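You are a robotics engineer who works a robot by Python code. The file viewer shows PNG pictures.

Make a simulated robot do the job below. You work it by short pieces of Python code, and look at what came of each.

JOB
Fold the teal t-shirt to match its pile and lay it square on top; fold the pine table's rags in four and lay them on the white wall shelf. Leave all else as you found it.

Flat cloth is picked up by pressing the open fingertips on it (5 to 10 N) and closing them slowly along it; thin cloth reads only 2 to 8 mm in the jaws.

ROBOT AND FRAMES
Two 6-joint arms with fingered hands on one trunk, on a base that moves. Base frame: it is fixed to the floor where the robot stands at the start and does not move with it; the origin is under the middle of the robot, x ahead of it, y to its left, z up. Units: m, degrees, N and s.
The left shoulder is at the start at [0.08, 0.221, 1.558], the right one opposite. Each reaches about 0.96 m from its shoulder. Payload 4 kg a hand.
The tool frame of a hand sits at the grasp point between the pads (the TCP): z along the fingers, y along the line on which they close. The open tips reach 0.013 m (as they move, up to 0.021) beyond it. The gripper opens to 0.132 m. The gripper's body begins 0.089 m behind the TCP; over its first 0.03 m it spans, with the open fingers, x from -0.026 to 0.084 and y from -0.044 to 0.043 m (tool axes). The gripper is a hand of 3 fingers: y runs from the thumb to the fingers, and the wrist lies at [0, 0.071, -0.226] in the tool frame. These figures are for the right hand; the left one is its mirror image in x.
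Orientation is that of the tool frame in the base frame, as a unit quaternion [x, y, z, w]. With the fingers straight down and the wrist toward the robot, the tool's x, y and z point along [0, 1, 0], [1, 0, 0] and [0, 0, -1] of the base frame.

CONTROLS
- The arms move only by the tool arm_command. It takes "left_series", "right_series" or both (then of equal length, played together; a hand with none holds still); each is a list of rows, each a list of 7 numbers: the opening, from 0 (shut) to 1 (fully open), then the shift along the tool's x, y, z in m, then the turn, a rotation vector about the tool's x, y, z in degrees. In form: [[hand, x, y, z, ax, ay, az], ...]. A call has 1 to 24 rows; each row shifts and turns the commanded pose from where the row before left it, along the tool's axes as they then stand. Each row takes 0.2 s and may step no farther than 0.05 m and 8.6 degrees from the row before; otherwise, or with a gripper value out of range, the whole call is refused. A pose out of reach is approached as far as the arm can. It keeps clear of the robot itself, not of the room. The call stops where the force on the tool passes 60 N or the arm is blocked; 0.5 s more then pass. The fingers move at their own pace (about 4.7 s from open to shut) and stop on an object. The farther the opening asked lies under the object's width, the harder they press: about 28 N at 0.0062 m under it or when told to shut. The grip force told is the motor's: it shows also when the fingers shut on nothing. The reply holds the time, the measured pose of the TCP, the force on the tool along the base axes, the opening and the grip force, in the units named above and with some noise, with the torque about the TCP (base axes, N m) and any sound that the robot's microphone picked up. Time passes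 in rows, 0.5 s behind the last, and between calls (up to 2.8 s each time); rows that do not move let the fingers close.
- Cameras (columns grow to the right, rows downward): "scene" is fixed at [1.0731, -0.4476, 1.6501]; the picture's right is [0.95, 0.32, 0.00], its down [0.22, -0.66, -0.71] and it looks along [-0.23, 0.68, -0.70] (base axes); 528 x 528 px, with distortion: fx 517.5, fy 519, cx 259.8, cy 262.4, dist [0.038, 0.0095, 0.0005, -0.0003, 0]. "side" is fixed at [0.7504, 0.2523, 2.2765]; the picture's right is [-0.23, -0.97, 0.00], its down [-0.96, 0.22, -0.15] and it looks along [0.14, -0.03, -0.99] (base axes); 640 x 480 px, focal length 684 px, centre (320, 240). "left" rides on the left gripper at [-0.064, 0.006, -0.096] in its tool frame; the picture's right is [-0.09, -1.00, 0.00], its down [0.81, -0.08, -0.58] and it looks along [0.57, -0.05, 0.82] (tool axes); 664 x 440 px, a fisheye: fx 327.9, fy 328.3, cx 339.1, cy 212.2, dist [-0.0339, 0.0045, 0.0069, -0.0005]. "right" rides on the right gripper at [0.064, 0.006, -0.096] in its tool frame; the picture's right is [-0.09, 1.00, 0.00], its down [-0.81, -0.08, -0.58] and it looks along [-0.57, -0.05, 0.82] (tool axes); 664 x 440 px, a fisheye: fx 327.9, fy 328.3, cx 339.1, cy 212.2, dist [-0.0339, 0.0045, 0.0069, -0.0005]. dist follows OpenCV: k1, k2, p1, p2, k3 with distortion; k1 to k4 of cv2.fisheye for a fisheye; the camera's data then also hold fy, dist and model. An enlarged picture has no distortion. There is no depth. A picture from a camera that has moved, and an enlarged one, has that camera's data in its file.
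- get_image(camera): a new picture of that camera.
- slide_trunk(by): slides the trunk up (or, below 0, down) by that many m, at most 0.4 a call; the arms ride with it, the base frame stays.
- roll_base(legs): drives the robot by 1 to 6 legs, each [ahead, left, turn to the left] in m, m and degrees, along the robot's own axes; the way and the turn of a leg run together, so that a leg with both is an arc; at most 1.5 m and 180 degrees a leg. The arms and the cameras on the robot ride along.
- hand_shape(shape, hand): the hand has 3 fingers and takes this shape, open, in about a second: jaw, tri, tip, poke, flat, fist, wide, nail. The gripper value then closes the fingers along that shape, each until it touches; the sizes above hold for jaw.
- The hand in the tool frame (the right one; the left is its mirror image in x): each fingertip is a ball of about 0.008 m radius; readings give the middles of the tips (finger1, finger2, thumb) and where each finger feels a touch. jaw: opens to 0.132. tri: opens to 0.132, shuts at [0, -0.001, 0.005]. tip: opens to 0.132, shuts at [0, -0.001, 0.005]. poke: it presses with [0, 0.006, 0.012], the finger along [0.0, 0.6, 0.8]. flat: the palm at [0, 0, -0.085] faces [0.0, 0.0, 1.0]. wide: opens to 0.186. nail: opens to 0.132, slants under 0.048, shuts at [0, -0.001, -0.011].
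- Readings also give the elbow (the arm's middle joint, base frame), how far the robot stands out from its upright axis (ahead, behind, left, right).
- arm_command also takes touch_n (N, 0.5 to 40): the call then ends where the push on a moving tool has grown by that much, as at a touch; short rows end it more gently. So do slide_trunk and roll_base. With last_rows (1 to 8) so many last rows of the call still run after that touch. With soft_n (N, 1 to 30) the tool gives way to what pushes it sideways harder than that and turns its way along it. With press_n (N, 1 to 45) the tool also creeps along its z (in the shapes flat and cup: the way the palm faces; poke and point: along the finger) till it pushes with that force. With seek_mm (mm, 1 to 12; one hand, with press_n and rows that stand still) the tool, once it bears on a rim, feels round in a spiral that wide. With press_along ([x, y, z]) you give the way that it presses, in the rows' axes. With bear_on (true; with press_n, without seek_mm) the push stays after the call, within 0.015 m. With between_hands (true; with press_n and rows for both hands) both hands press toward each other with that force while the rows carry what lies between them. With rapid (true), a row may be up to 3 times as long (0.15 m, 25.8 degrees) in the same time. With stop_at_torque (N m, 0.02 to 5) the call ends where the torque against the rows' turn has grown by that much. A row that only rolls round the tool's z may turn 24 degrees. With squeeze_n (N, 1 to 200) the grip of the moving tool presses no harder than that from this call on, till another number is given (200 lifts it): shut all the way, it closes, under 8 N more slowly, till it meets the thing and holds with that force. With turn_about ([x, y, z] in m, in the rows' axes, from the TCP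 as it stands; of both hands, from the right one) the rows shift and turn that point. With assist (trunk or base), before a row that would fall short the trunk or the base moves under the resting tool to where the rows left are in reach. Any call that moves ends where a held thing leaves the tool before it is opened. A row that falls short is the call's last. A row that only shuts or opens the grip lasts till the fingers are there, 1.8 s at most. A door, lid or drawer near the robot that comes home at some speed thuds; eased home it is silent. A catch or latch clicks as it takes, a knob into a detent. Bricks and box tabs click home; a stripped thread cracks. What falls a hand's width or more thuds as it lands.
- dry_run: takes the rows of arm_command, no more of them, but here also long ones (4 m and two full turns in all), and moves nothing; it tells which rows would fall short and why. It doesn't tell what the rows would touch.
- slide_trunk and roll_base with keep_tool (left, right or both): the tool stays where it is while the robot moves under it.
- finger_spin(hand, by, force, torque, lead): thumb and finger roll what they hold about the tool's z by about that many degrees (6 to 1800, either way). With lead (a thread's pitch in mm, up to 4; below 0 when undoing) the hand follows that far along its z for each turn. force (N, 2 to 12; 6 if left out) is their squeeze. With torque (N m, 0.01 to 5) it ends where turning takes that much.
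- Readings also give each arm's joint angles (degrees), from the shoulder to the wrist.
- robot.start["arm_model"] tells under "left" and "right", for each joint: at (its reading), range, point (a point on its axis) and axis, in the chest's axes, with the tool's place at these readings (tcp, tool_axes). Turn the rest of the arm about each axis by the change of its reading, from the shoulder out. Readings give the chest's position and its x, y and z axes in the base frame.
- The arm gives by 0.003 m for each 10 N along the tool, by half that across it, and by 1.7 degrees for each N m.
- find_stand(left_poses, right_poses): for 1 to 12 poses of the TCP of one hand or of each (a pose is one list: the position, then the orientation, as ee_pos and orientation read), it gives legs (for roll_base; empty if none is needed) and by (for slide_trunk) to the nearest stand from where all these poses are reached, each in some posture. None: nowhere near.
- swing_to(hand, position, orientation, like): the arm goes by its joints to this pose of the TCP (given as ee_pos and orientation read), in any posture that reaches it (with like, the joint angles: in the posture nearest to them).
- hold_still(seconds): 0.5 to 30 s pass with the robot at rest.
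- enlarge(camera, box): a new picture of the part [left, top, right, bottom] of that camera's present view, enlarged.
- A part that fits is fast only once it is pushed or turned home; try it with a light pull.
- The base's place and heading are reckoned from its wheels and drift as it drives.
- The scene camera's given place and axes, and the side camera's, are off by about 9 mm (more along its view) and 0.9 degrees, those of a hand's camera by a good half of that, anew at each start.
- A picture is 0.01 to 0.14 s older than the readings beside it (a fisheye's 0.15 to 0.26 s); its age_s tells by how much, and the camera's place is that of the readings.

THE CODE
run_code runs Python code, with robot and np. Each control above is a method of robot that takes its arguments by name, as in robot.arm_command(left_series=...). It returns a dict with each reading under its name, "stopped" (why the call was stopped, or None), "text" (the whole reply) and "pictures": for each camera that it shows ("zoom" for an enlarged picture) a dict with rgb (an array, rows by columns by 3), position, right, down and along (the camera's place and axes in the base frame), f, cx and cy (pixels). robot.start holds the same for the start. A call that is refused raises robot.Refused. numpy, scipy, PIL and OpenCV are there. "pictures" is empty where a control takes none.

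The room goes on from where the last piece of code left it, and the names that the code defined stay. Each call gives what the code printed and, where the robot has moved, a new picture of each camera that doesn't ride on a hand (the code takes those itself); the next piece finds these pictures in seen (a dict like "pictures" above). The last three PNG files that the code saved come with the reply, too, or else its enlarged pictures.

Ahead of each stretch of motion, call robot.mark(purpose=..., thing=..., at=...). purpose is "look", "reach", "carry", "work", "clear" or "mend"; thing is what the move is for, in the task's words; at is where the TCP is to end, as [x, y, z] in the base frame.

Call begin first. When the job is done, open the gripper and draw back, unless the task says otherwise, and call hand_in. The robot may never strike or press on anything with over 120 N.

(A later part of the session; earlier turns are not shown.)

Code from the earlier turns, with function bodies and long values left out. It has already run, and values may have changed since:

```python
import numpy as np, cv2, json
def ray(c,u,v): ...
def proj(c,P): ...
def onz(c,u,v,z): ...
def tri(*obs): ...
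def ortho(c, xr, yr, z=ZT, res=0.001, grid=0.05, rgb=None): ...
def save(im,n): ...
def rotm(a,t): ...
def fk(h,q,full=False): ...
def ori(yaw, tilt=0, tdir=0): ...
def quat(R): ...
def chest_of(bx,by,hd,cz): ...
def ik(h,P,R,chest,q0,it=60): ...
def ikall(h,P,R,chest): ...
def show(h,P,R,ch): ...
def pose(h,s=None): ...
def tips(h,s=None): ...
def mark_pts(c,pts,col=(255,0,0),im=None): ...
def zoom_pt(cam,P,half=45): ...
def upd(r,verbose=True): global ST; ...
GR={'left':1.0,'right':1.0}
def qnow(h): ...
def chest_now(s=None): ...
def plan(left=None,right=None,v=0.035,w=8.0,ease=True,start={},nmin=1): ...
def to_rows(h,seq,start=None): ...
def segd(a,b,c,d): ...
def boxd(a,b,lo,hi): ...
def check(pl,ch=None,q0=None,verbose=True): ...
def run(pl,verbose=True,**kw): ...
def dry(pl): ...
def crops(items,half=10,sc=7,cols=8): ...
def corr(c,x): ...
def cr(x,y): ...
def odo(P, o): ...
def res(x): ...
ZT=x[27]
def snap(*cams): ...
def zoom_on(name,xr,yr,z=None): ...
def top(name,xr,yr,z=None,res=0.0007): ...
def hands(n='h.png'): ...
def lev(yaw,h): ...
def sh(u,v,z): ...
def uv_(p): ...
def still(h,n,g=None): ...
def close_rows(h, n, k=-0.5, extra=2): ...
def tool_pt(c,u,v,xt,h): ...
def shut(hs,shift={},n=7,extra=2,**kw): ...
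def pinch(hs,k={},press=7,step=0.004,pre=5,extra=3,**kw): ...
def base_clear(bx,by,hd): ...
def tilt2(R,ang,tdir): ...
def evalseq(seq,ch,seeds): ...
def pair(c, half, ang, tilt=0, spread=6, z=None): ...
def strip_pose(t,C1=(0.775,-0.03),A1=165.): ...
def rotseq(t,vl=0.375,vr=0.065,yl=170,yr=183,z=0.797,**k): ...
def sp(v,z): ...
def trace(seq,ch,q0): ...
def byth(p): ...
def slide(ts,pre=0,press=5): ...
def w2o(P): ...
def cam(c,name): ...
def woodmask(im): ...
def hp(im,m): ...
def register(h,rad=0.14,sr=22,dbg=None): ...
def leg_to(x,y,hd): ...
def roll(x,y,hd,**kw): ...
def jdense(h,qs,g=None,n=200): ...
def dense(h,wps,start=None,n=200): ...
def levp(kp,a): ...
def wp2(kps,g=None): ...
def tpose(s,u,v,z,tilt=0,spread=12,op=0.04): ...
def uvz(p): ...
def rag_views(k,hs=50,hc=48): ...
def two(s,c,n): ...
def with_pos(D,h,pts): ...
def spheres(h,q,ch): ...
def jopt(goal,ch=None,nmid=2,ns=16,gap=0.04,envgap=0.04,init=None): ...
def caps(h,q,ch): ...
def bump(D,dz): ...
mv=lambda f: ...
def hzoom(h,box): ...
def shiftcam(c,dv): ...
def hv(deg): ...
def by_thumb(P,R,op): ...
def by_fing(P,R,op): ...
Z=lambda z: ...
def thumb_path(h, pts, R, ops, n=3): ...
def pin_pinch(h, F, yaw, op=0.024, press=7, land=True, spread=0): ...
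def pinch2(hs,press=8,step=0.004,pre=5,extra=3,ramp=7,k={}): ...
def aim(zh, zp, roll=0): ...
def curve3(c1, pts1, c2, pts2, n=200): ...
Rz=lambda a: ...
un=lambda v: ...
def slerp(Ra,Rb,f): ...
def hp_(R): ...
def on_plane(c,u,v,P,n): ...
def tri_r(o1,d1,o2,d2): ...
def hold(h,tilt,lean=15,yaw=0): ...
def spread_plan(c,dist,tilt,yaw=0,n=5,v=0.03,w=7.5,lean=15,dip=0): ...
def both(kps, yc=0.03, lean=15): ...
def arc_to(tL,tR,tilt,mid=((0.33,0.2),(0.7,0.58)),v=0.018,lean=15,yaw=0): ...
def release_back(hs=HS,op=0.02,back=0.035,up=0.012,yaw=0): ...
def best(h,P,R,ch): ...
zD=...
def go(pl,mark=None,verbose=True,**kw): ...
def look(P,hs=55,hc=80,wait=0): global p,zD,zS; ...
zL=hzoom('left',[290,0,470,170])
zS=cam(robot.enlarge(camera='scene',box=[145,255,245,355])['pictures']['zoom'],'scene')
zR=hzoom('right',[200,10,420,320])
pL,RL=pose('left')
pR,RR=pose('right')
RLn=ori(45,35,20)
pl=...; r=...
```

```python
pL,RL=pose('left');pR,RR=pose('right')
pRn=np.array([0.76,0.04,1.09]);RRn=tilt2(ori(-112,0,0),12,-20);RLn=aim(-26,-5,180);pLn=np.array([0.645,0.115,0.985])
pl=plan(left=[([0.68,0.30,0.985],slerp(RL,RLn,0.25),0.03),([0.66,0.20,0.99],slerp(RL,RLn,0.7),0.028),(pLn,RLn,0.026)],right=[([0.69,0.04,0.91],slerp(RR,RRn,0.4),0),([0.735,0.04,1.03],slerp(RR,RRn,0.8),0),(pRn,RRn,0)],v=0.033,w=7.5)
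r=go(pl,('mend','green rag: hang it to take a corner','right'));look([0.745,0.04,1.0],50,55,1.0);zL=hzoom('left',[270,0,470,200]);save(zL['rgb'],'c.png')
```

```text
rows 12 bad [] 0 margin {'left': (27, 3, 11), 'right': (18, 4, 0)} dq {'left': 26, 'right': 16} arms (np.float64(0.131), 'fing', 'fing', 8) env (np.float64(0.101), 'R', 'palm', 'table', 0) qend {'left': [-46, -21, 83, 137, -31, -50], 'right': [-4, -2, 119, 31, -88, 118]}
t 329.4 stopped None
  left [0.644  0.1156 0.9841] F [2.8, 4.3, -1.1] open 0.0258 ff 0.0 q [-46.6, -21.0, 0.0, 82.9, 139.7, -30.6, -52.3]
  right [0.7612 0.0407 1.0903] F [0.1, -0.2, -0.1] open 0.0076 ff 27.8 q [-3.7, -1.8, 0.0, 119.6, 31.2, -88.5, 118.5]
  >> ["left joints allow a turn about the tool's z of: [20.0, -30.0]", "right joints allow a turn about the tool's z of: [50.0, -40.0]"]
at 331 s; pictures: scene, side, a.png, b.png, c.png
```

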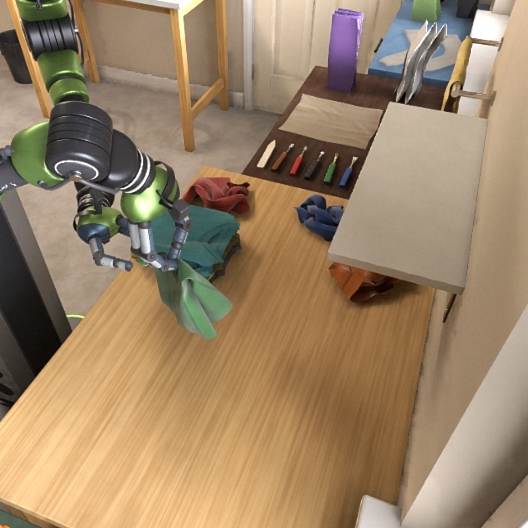

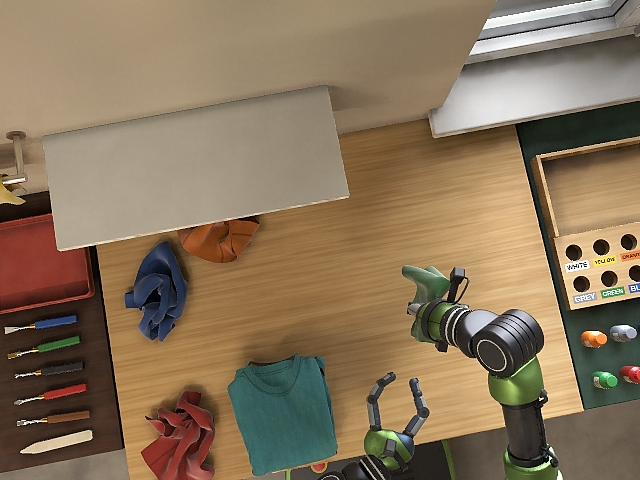

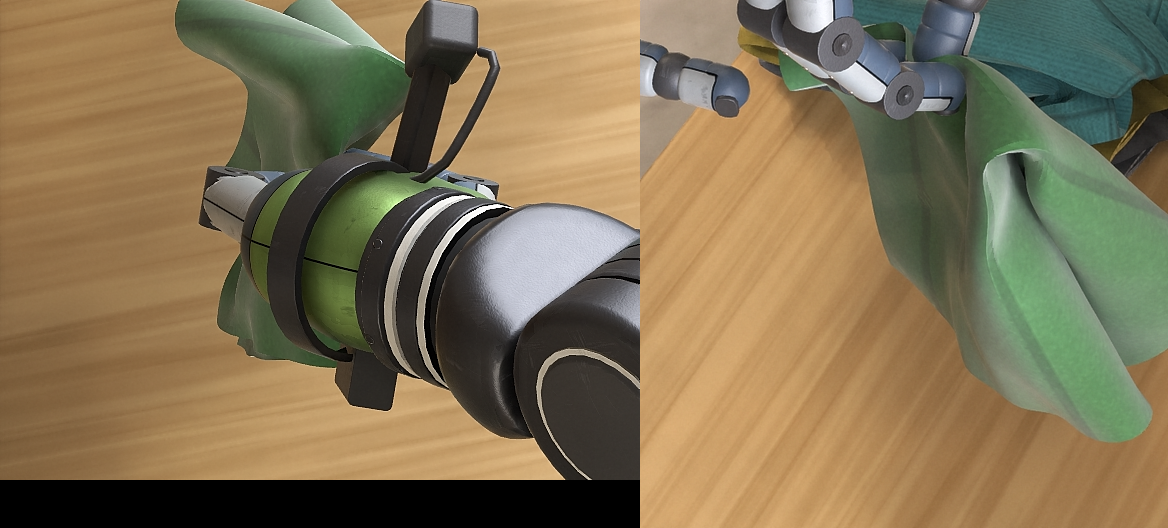

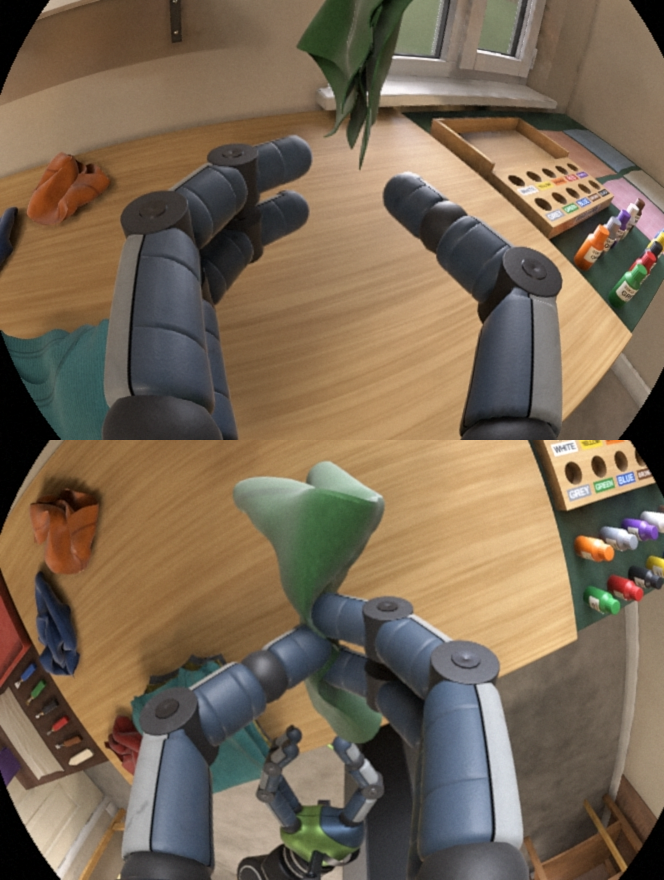

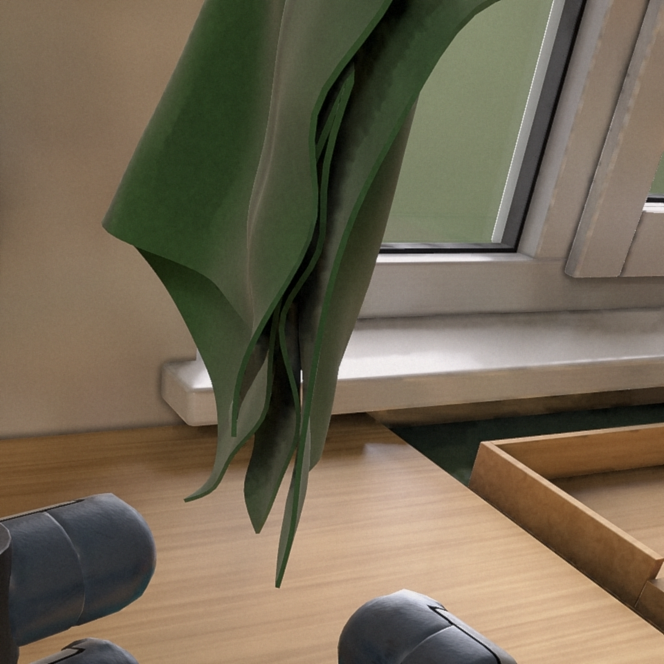

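```python
C,e=tri((zS,252,265),(zL,278,587));print(C,e)
e1=curve3(zS,[(244,238),(235,205),(222,160),(210,115)],zL,[(278,587),(300,500),(310,420),(322,350),(345,250),(385,150),(420,90),(460,30)])
e2=curve3(zS,[(275,285),(300,312),(320,345)],zL,[(278,587),(278,555),(285,510),(296,460),(300,420)])
print(tri((zD,252,357),(zL,234,436)),tri((zD,220,328),(zL,186,501)))
```

```text
[0.7173 0.0658 0.9437] [0.0007, 0.0007]
(244, 238) [301. 494.] [0.7204 0.0606 0.9666] 0.0
(235, 205) [307. 441.] [0.7176 0.063  0.9812] 0.0
(222, 160) [322. 350.] [0.7144 0.065  1.0022] 0.0
(210, 115) [380. 162.] [0.7183 0.0567 1.0348] 0.0004
(275, 285) [281. 533.] [0.7326 0.0566 0.9491] 0.0
(300, 312) [289. 494.] [0.7479 0.0464 0.9516] 0.0
(320, 345) [288. 498.] [0.7582 0.0399 0.9444] 0.0
(array([0.7146, 0.0748, 0.9853]), [0.0075, 0.0075]) (array([0.7268, 0.0807, 0.9649]), [0.0063, 0.0063])
at 331 s; pictures: none, as the robot has not moved
```

```python
RLg=aim(-29,10,180);G=np.array([0.7195,0.0615,0.961])+0.017*un([0.85,-0.53,0.2]);pg=G-0.002*RLg[:,2]-0.003*RLg[:,1];print(pg)
pl=plan(left=[(pg-0.035*RLg[:,2],RLg,0.022),(pg,RLg,0.021)],v=0.016,w=5)
r=go(pl,('reach','corner of the green rag'));look(G,40,40);zL=hzoom('left',[230,60,470,300]);save(zL['rgb'],'b.png')
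```

```text
[0.7305 0.051  0.964 ]
rows 9 bad [] 0 margin {'left': (17, 3, 5)} dq {'left': 11} arms (np.float64(0.101), 'fing', 'fing', 8) env (np.float64(0.022), 'L', 'wrist', 'pile', 5) qend {'left': [-40, 7, 38, 145, -59, -73]}
t 333.6 stopped None
  left [0.7294 0.0509 0.9636] F [3.0, 4.8, -2.2] open 0.0213 ff 0.1 q [-40.4, 5.5, 0.0, 40.4, 145.4, -57.7, -71.9]
  right [0.7613 0.0403 1.0899] F [0.1, -0.6, -0.2] open 0.0076 ff 28.0 q [-3.6, -1.9, 0.0, 119.7, 31.2, -88.5, 118.4]
  >> ["left joints allow a turn about the tool's z of: [50.0, -10.0]"]
at 334 s; pictures: scene, side, a.png, b.png
```

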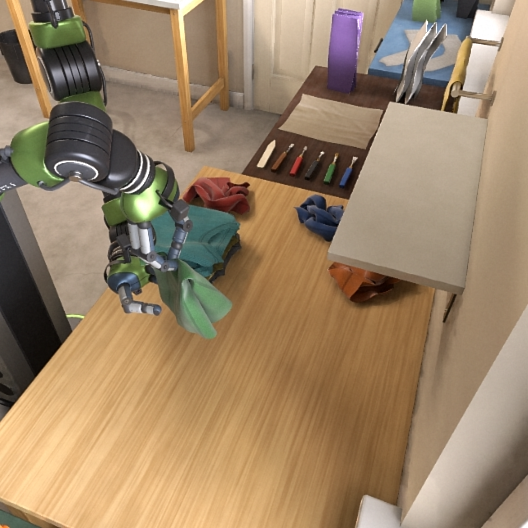

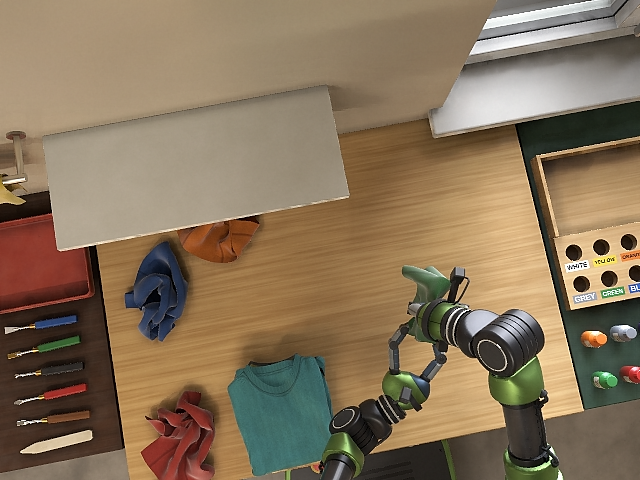

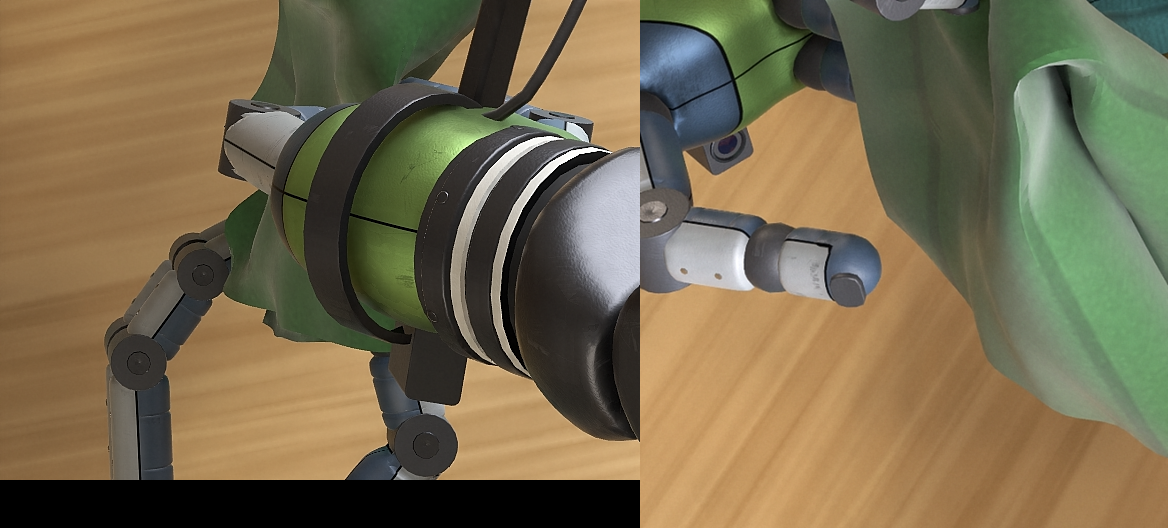

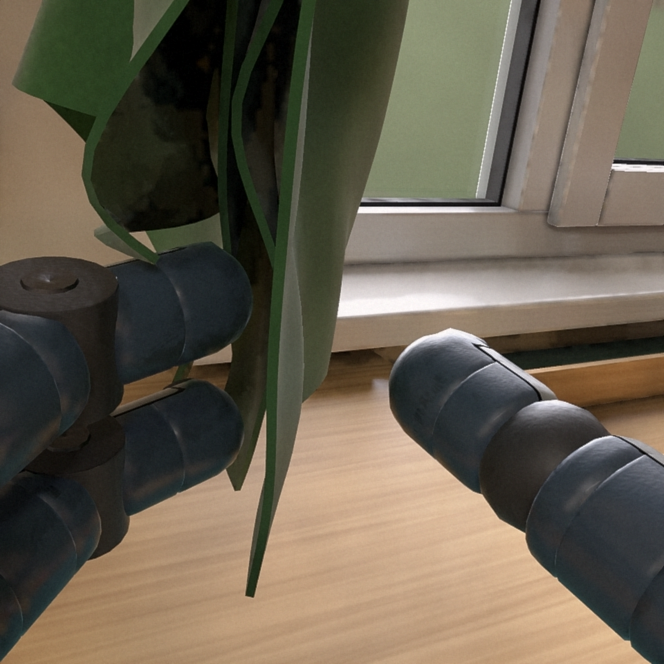

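```python
r=shut(['left'],shift={'left':0.003*RLg[:,1]},n=4,extra=2);zL=hzoom('left',[230,60,470,300]);save(zL['rgb'],'b.png')
```

```text
t 335.7 stopped None
  left [0.7307 0.0537 0.9639] F [2.6, 4.3, -2.3] open 0.0065 ff 28.2 q [-39.8, 5.3, 0.0, 40.8, 144.7, -57.8, -71.4]
  right [0.7612 0.0404 1.0899] F [0.4, -0.8, -0.6] open 0.0076 ff 28.1 q [-3.6, -1.9, 0.0, 119.7, 31.2, -88.5, 118.4]
left [[-0.0115, 0.006, 0.0021], [0.0124, 0.0042, 0.0014], [-0.0002, -0.0043, 0.0]]
at 336 s; pictures: scene, side, b.png
```

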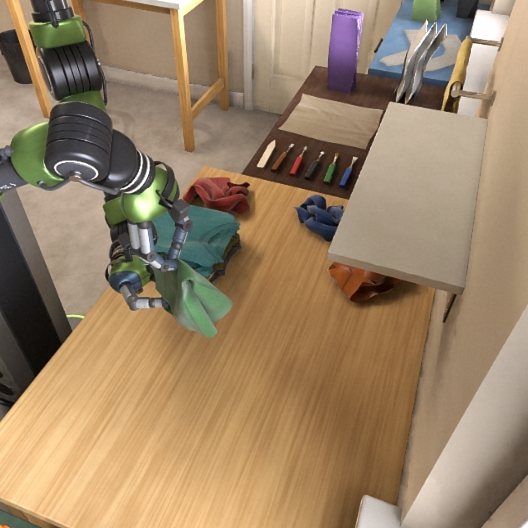

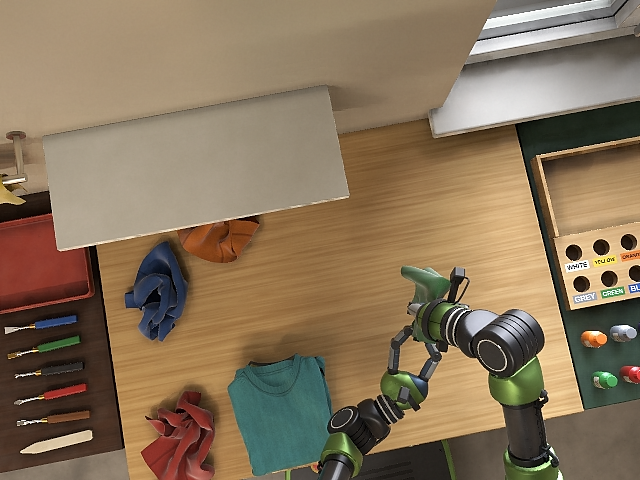

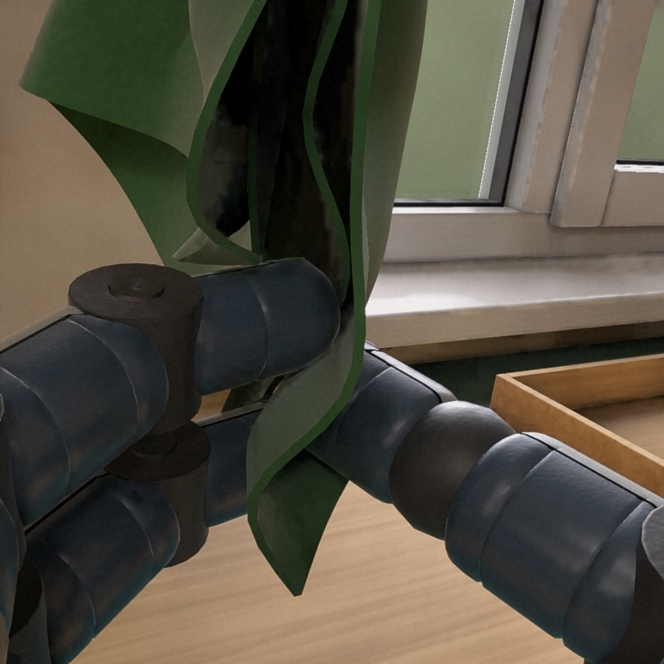

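```python
pL,RL=pose('left');pR,RR=pose('right')
RLf=ori(110,38,50);RRf=aim(26,-6,0);pLf=np.array([0.77,0.13,1.17]);pRf=np.array([0.655,0.02,0.99])
Lm=slerp(RL,ori(75,45,0),0.8);Rm_=slerp(RR,RRf,0.55)
pl=plan(left=[([0.722,0.085,1.03],slerp(RL,Lm,0.45),0),([0.74,0.11,1.12],Lm,0)],right=[([0.765,0.02,1.09],slerp(RR,Rm_,0.55),0),([0.765,0.0,1.09],Rm_,0)],v=0.03,w=7);check(pl);dry(pl)
print([round(float(np.linalg.norm(a[0]-b[0])),3) for a,b in zip(pl['left'],pl['right'])])
print(best('left',pLf,RLf,chest_now()),best('left',pLf,ori(130,38,70),chest_now()),best('right',pRf,RRf,chest_now()))
```

```text
rows 10 bad [] 0 margin {'left': (21, 3, 0), 'right': (24, 2, 3)} dq {'left': 41, 'right': 9} arms (np.float64(0.01), 'fing', 'fing', 8) env (np.float64(0.043), 'L', 'wrist', 'pile', 0) qend {'left': [-42, -10, 118, 16, -51, 91], 'right': [16, -18, 118, 64, -76, 51]}
every row is in reach
left fingertips at the last pose, as now bent (base frame): [[0.749, 0.113, 1.129], [0.736, 0.116, 1.109], [0.739, 0.106, 1.119]]
right fingertips at the last pose, as now bent (base frame): [[0.775, -0.006, 1.097], [0.76, -0.005, 1.078], [0.764, 0.004, 1.091]]
[0.126, 0.119, 0.11, 0.103, 0.098, 0.096, 0.098, 0.104, 0.112, 0.117]
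[-46, 17, 107, -16, -90, 140] [-48, 22, 98, -27, -94, 158] [38, -22, 86, 79, -101, -24]
at 336 s; pictures: scene, side
```

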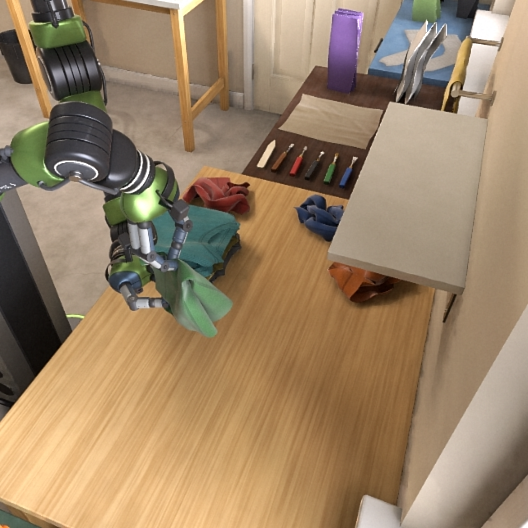

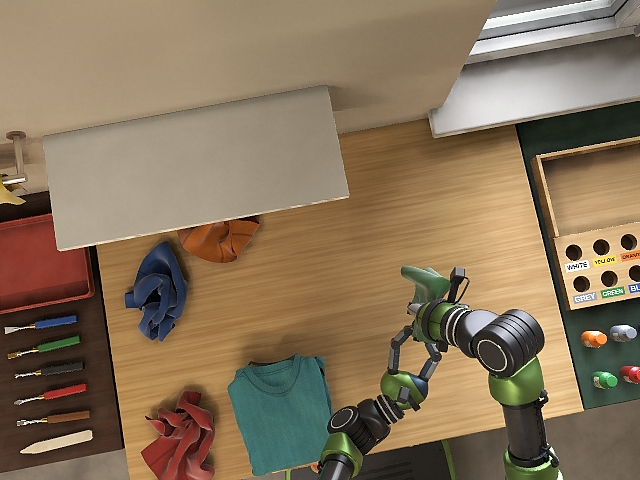

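```python
Lm=ori(48,55,-30);Rm_=slerp(RR,RRf,0.4)
pl=plan(left=[([0.705,0.08,1.03],slerp(RL,Lm,0.5),0),([0.712,0.11,1.115],Lm,0)],right=[([0.77,0.02,1.09],slerp(RR,Rm_,0.55),0),([0.775,0.01,1.09],Rm_,0)],v=0.028,w=7);check(pl)
print([round(float(np.linalg.norm(a[0]-b[0])),3) for a,b in zip(pl['left'],pl['right'])])
```

```text
rows 9 bad [] 0 margin {'left': (23, 3, 0), 'right': (25, 2, 3)} dq {'left': 25, 'right': 7} arms (np.float64(0.039), 'fing', 'fing', 8) env (np.float64(0.044), 'L', 'wrist', 'pile', 0) qend {'left': [-31, -12, 120, 41, -68, 58], 'right': [9, -14, 121, 52, -75, 72]}
[0.126, 0.12, 0.113, 0.109, 0.105, 0.106, 0.111, 0.117, 0.121]
at 336 s; pictures: none, as the robot has not moved
```

```python
r=go(pl,('work','green rag: hang it from its corner','left'),False)
if r and not r['stopped']:
    robot.mark(purpose='clear',thing='green rag',at=pose('right')[0].tolist())
    upd(robot.arm_command(right_series=still('right',1,0.03/0.132)),False);GR['right']=0.03/0.132
    pL,RL=pose('left');pR,RR=pose('right')
    pl=plan(left=[([0.712,0.125,1.155],slerp(RL,RLf,0.15),0),([0.735,0.135,1.17],slerp(RL,RLf,0.55),0),(pLf,RLf,0)],right=[([0.745,-0.045,1.085],slerp(RR,RRf,0.4),0.03),([0.675,-0.03,1.03],slerp(RR,RRf,0.8),0.03),(pRf,RRf,0.03)],v=0.025,w=6.5)
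    r=go(pl,('reach','second corner of the green rag','right'))
look([0.76,0.12,1.0],55,75,1.5)
```

```text
rows 9 bad [] 0 margin {'left': (23, 3, 0), 'right': (25, 2, 3)} dq {'left': 25, 'right': 7} arms (np.float64(0.039), 'fing', 'fing', 8) env (np.float64(0.044), 'L', 'wrist', 'pile', 0) qend {'left': [-31, -12, 120, 41, -68, 58], 'right': [9, -14, 121, 52, -75, 72]}
  >> ["left joints allow a turn about the tool's z of: [270.0, -70.0]", "right joints allow a turn about the tool's z of: [60.0, -90.0]"]
rows 15 bad [] 0 margin {'left': (18, 2, 4), 'right': (11, 4, 9)} dq {'left': 9, 'right': 11} arms (np.float64(0.041), 'fing', 'fing', 0) env (np.float64(0.166), 'R', 'wrist', 'table', 14) qend {'left': [-46, 17, 107, -16, -90, 140], 'right': [38, -22, 86, 79, -101, -24]}
t 343.9 stopped None
  left [0.7693 0.1298 1.1699] F [0.6, 0.8, -0.9] open 0.0057 ff 27.8 q [-46.8, 16.3, 0.0, 107.4, -16.5, -90.5, 140.3]
  right [0.6551 0.02   0.9896] F [1.4, 1.9, -3.4] open 0.0293 ff 0.1 q [38.5, -22.8, 0.0, 86.2, 79.2, -101.0, -24.2]
  >> ["left joints allow a turn about the tool's z of: [40.0, -30.0]", "right joints allow a turn about the tool's z of: [120.0, -20.0]"]
at 346 s; pictures: scene, side, a.png, b.png
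```

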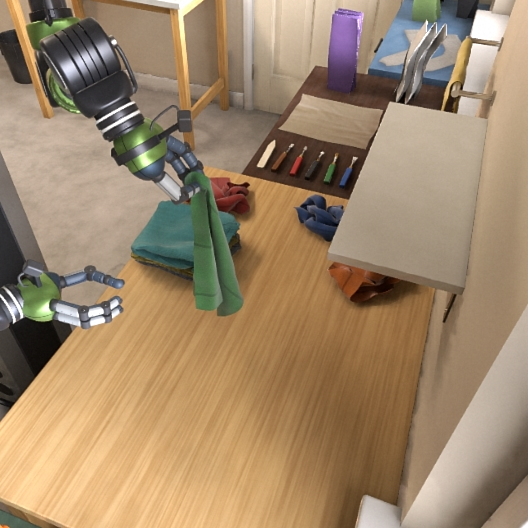

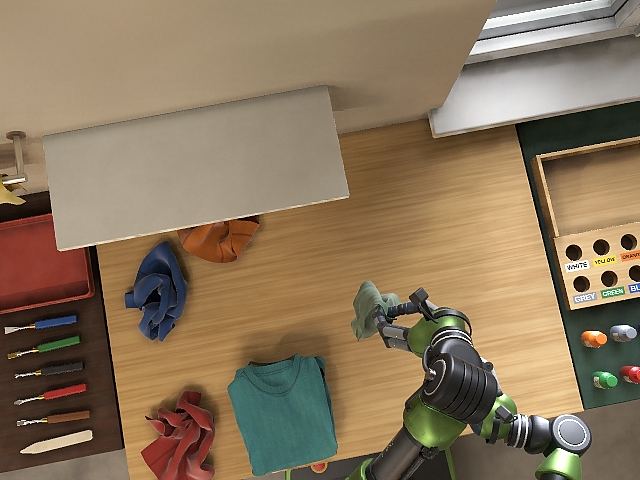

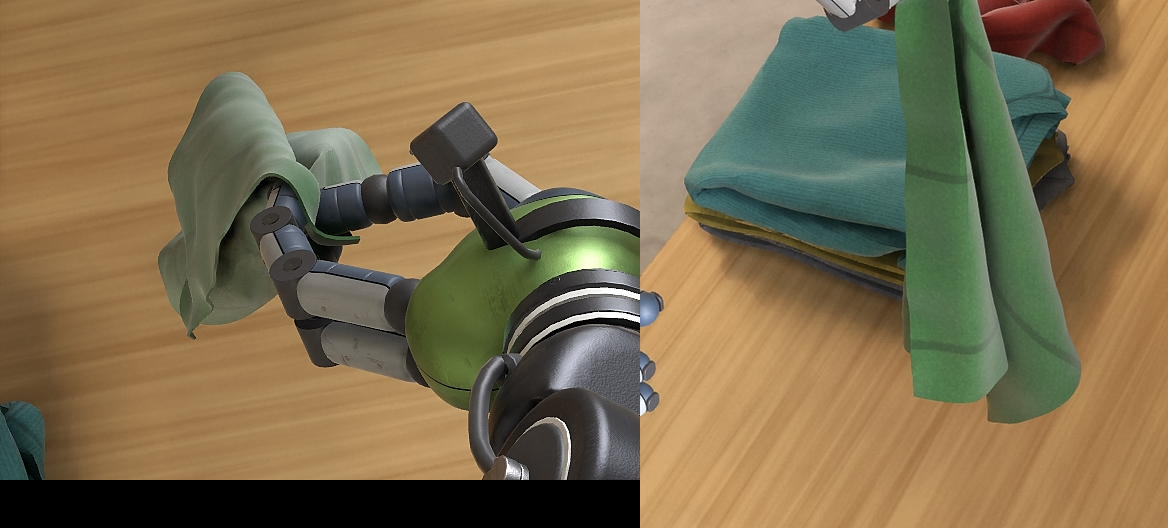

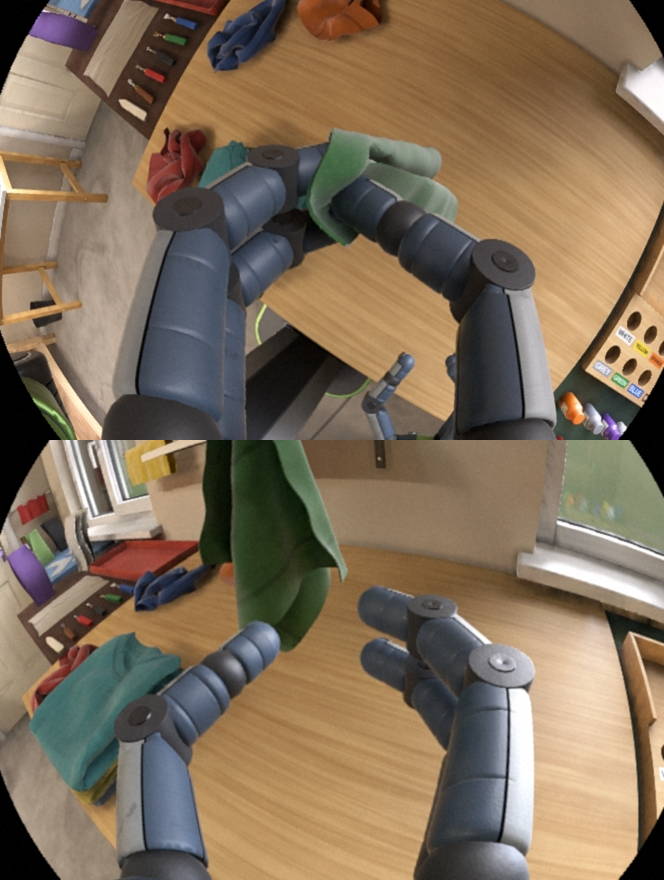

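```python
zR=hzoom('right',[170,20,370,220]);save(zR['rgb'],'b.png')
zD=cam(robot.enlarge(camera='side',box=[335,275,410,345])['pictures']['zoom'],'side');save(zD['rgb'],'a.png')
```

```text
at 346 s; pictures: b.png, a.png
```

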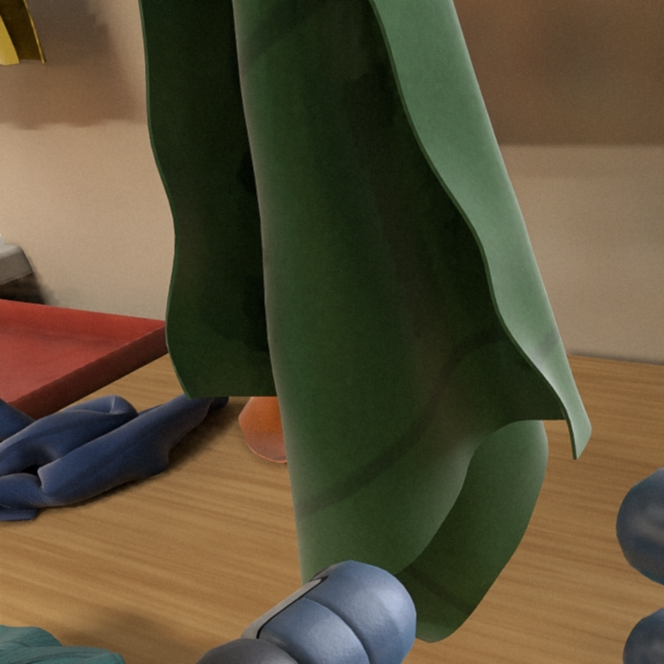

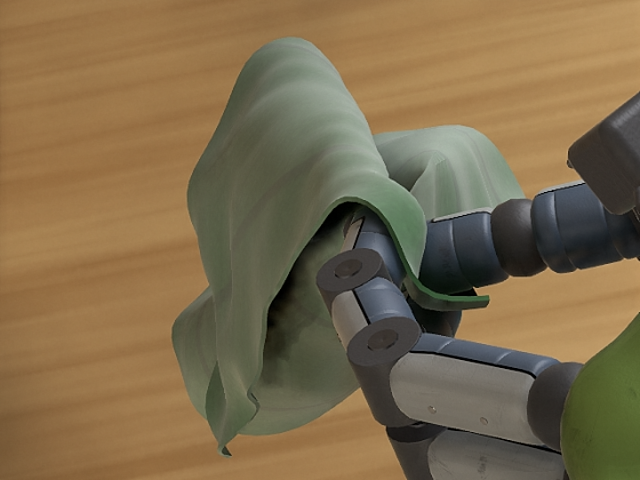

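```python
B,e=tri((zD,231,456),(zR,190,397));print(B,e)
e2=curve3(zR,[(215,396),(245,396),(272,396)],zD,[(231,456),(218,440),(207,415),(208,385),(216,355),(213,310),(207,270),(193,230),(188,195)])
e1=curve3(zR,[(170,340),(176,250),(170,200),(150,130),(143,30)],zD,[(231,456),(222,448),(240,425),(259,405),(250,390),(262,360),(268,310),(290,265),(320,225)])
print('other',tri((zS,274,396),(zR,577,459)))
ch=chest_now();pL,RL=pose('left')
for th,P_ in((15,[0.77,0.04,1.17]),(20,[0.76,0.02,1.17]),(10,[0.76,0.0,1.17])):
    Bp=np.array(P_)+Rz(th)@(B-pL);print(th,Bp,best('left',P_,Rz(th)@RL,ch),[best('right',Bp+[0.02,0,0.02],aim(zh,3,0),ch) for zh in(0,10,20)])
```

```text
[0.735  0.1725 0.9666] [0.0003, 0.0003]
(215, 396) [207. 415.] [0.7469 0.1763 0.961 ] 0.0
(245, 396) [209. 382.] [0.7556 0.1736 0.9573] 0.0
(272, 396) [216. 355.] [0.7626 0.1697 0.9545] 0.0
(170, 340) [224. 446.] [0.7381 0.1749 0.9821] 0.0
(176, 250) [251. 414.] [0.745  0.1673 1.0045] 0.0
(170, 200) [258. 404.] [0.7473 0.1655 1.0162] 0.0
(150, 130) [251. 392.] [0.7507 0.1676 1.0313] 0.0
(143, 30) [260. 366.] [0.7569 0.1652 1.0509] 0.0001
other (array([0.7795, 0.0724, 0.9403]), [0.0023, 0.0023])
15 [0.7256 0.0723 0.9669] [-54, 31, 84, -27, -90, 161] [[-10, -19, 75, 136, -45, -56], [2, -17, 74, 115, -60, -42], [11, -13, 72, 102, -75, -36]]
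20 [0.7129 0.0483 0.9669] [-56, 34, 78, -30, -91, 168] [[-3, -21, 77, 128, -50, -51], [9, -18, 75, 110, -66, -40], [17, -14, 72, 98, -81, -35]]
10 [0.7186 0.036  0.9669] [-57, 34, 80, -27, -87, 160] [[1, -20, 76, 124, -53, -48], [13, -17, 74, 107, -69, -39], [20, -13, 71, 97, -83, -34]]
at 346 s; pictures: none, as the robot has not moved
```

```python
th=10;pLn=np.array([0.77,0.035,1.17]);Bp=pLn+Rz(th)@(B-pL);E1=Rz(th)@un(e1[1]-B);E2=Rz(th)@un(e2[1]-B);G=Bp+0.02*E1+0.02*E2
RRg=aim(13,0,0);print(Bp,G)
pl=plan(left=[(pLn,Rz(th)@RL,0)],right=[(G-0.07*RRg[:,2]+Z(0.002),RRg,0.026)],v=0.016,w=4)
r=go(pl,('reach','second corner of the green rag','right'));look(G+Z(0.01),45,50,1.5);zR=hzoom('right',[200,40,440,280]);save(zR['rgb'],'b.png');print(proj(zR,[Bp,G]))
```

```text
[0.7286 0.071  0.9669] [0.7518 0.0734 0.9779]
rows 7 bad [] 0 margin {'left': (15, 5, 6), 'right': (17, 4, 0)} dq {'left': 4, 'right': 5} arms (np.float64(0.175), 'fing', 'fing', 6) env (np.float64(0.136), 'R', 'wrist', 'table', 6) qend {'left': [-54, 30, 86, -25, -88, 157], 'right': [13, -24, 80, 104, -70, -37]}
t 347.8 stopped None
  left [0.77   0.0351 1.1699] F [0.6, 1.2, -1.4] open 0.0057 ff 28.0 q [-54.2, 29.5, 0.0, 86.7, -25.1, -88.8, 157.0]
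  right [0.6841 0.0581 0.9803] F [1.4, 1.9, -3.7] open 0.0251 ff 0.0 q [12.6, -24.7, 0.0, 80.2, 104.5, -70.3, -37.1]
  >> ["left joints allow a turn about the tool's z of: [60.0, -10.0]", "right joints allow a turn about the tool's z of: [70.0, -70.0]"]
[[339.8466 396.5318]
 [351.6063 306.9592]]
at 351 s; pictures: scene, side, a.png, b.png
```

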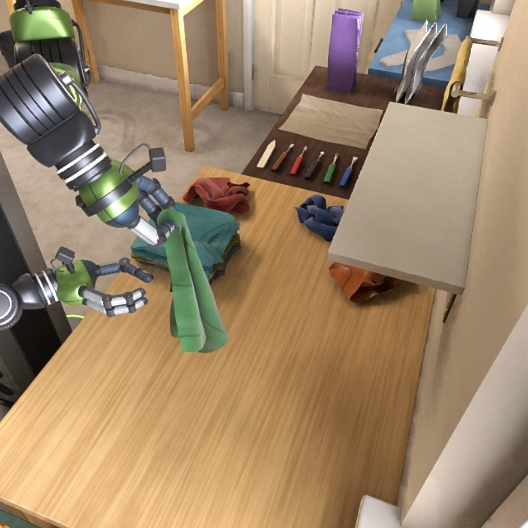

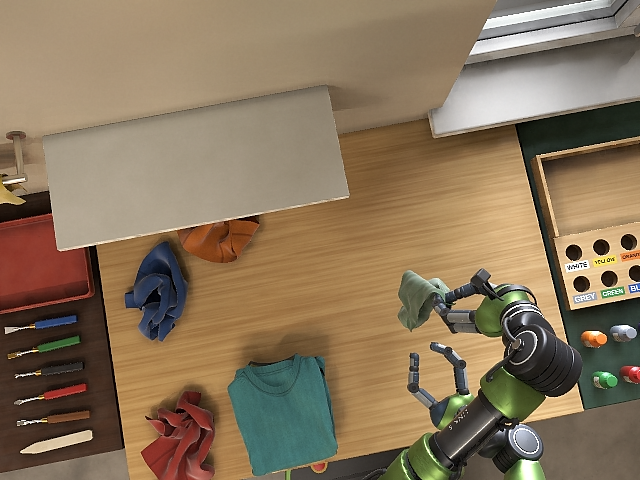

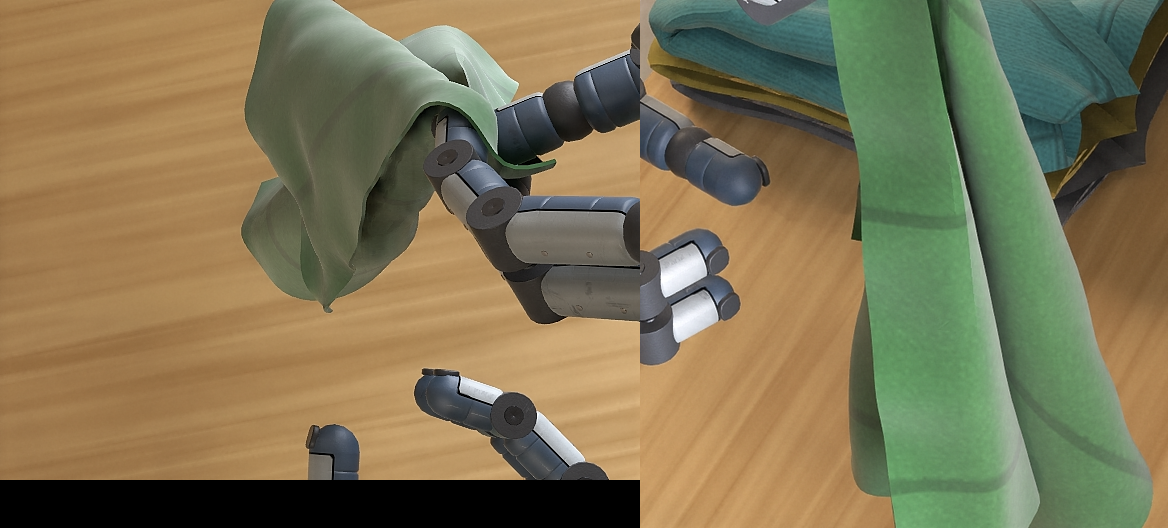

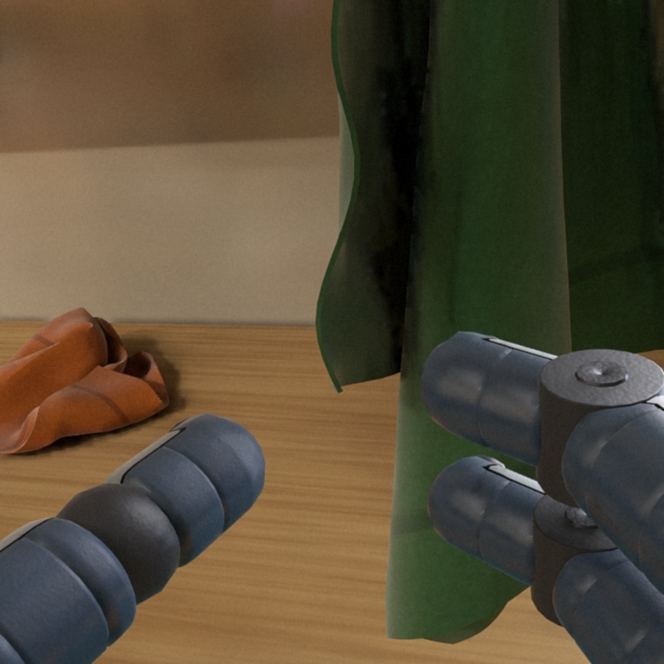

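```python
RRg=aim(12,2,0);pg=G+0.001*RRg[:,2]-0.005*RRg[:,1]+Z(0.002)
pl=plan(right=[(pg-0.035*RRg[:,2],RRg,0.025),(pg,RRg,0.024)],v=0.016,w=4)
r=go(pl,('reach','second corner of the green rag'));look(G+Z(0.01),40,45);zR=hzoom('right',[200,60,440,300]);save(zR['rgb'],'b.png')
```

```text
rows 6 bad [] 0 margin {'right': (43, 1, 0)} dq {'right': 3} arms (np.float64(0.136), 'fing', 'cam', 5) env (np.float64(0.125), 'R', 'wrist', 'table', 2) qend {'right': [2, -15, 72, 113, -61, -41]}
t 353.2 stopped None
  left [0.7698 0.0347 1.1699] F [1.1, 1.3, -1.1] open 0.0057 ff 27.6 q [-54.3, 29.6, 0.0, 86.6, -25.2, -88.9, 157.0]
  right [0.7514 0.0786 0.9805] F [0.9, 1.7, -3.7] open 0.0236 ff 0.0 q [1.9, -15.9, 0.0, 73.0, 112.8, -61.6, -40.6]
  >> ["right joints allow a turn about the tool's z of: [60.0, -70.0]"]
at 355 s; pictures: scene, side, a.png, b.png
```

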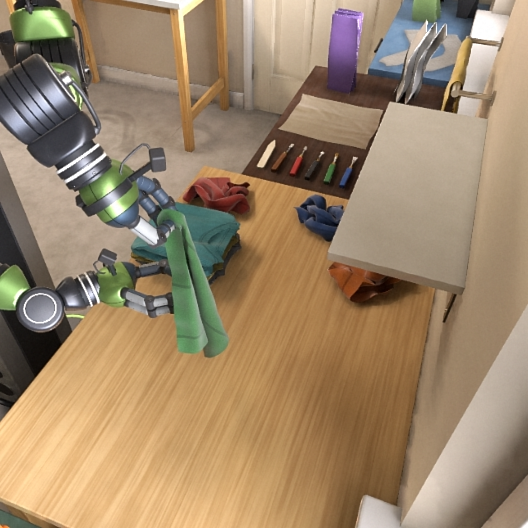

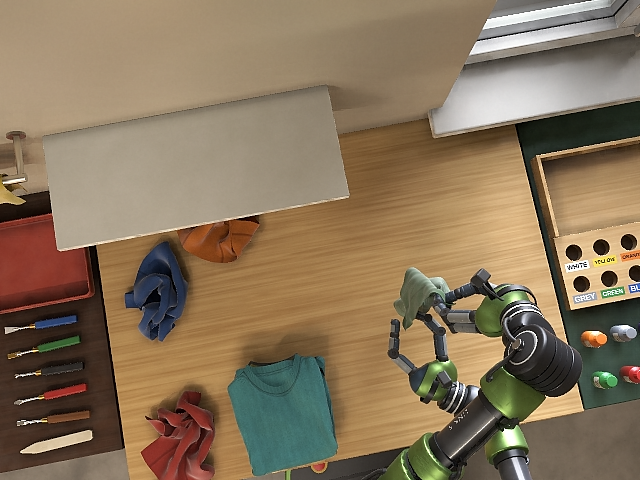

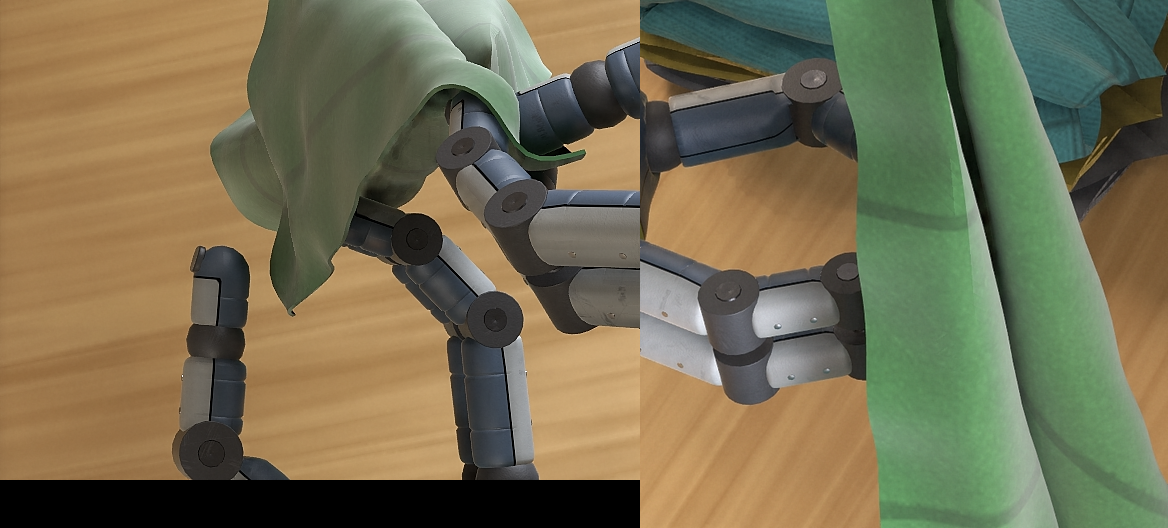

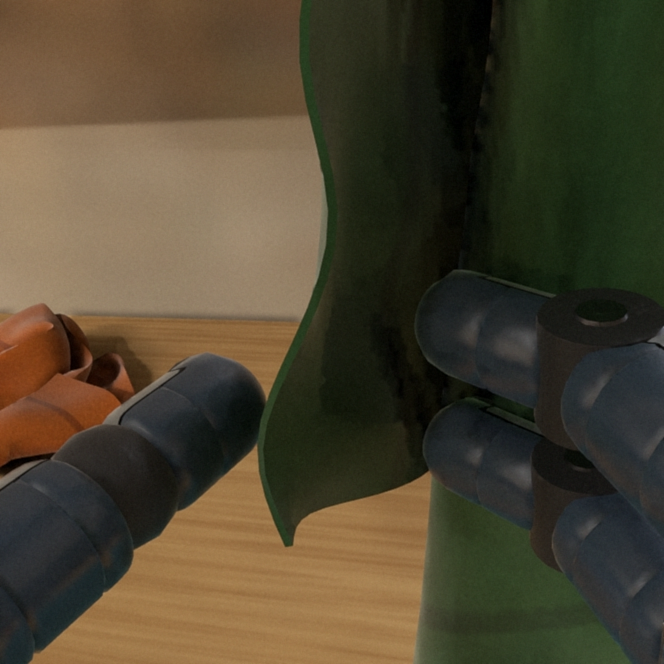

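```python
r=shut(['right'],shift={'right':0.004*RRg[:,2]-0.003*RRg[:,1]},n=4,extra=2);zR=hzoom('right',[200,60,440,300]);save(zR['rgb'],'b.png')
save(top('side',(0.44,0.60),(-0.1,0.3),ZT,0.0005),'a.png')
```

```text
t 357.6 stopped None
  left [0.77   0.0348 1.1697] F [0.9, 1.2, -1.6] open 0.0057 ff 27.9 q [-54.3, 29.6, 0.0, 86.6, -25.2, -88.8, 157.0]
  right [0.7548 0.0822 0.9802] F [1.1, 1.9, -3.7] open 0.0 ff 28.1 q [0.8, -15.4, 0.0, 72.7, 113.5, -60.7, -40.9]
right [[0.0119, 0.0049, 0.0049], [-0.0118, 0.0027, 0.0064], [-0.0001, -0.005, 0.0055]]
at 358 s; pictures: scene, side, b.png, a.png
```

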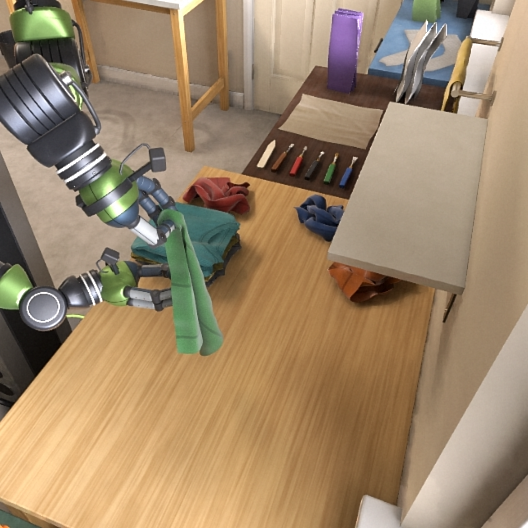

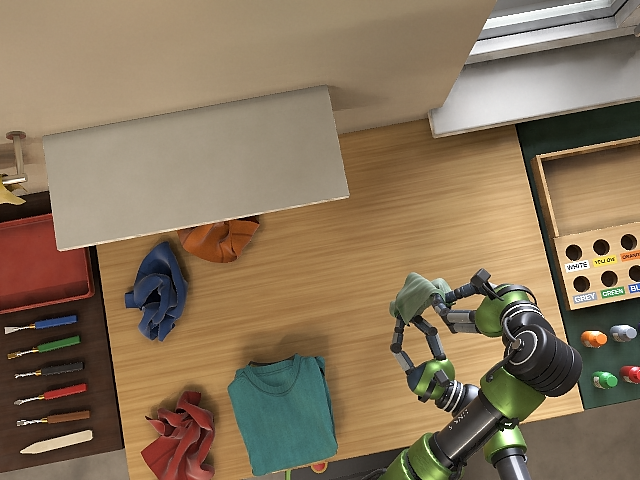

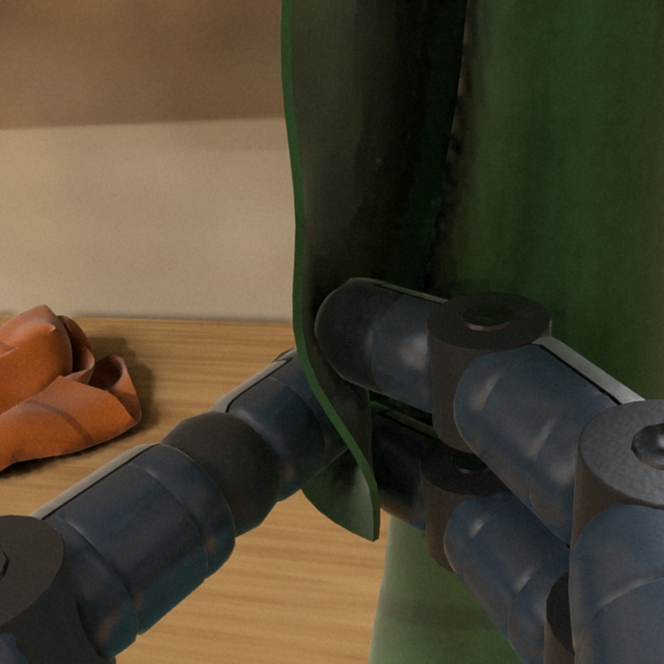

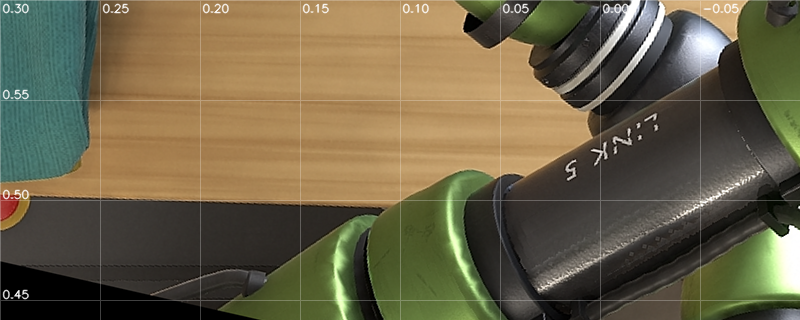

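```python
r=upd(robot.hold_still(seconds=0.5));print([l for l in r['text'].split('\n') if 'right' in l and ('touch' in l or 'tips' in l or 'feel' in l)],[l for l in r['text'].split('\n') if 'left' in l and ('touch' in l or 'tips' in l or 'feel' in l)])
zD=cam(zoom_pt('side',pose('right')[0],22),'side');zR=hzoom('right',[260,130,380,280]);save(zD['rgb'],'a.png');save(zR['rgb'],'b.png')
```

```text
t 358.4 stopped None
  left [0.77   0.0348 1.1697] F [1.3, 1.3, -1.4] open 0.0057 ff 28.6 q [-54.3, 29.6, 0.0, 86.6, -25.2, -88.8, 157.0]
  right [0.7549 0.0829 0.9808] F [0.7, 2.2, -3.8] open 0.0 ff 28.1 q [0.6, -15.5, 0.0, 72.8, 113.5, -60.6, -40.9]
['right_fingertips: [[0.0119, 0.0049, 0.0049], [-0.0118, 0.0027, 0.0064], [-0.0001, -0.005, 0.0055]]'] ['left_fingertips: [[-0.0121, 0.0064, 0.0034], [0.0119, 0.0031, 0.0016], [0.0001, -0.004, 0.0004]]']
at 358 s; pictures: scene, side, a.png, b.png
```

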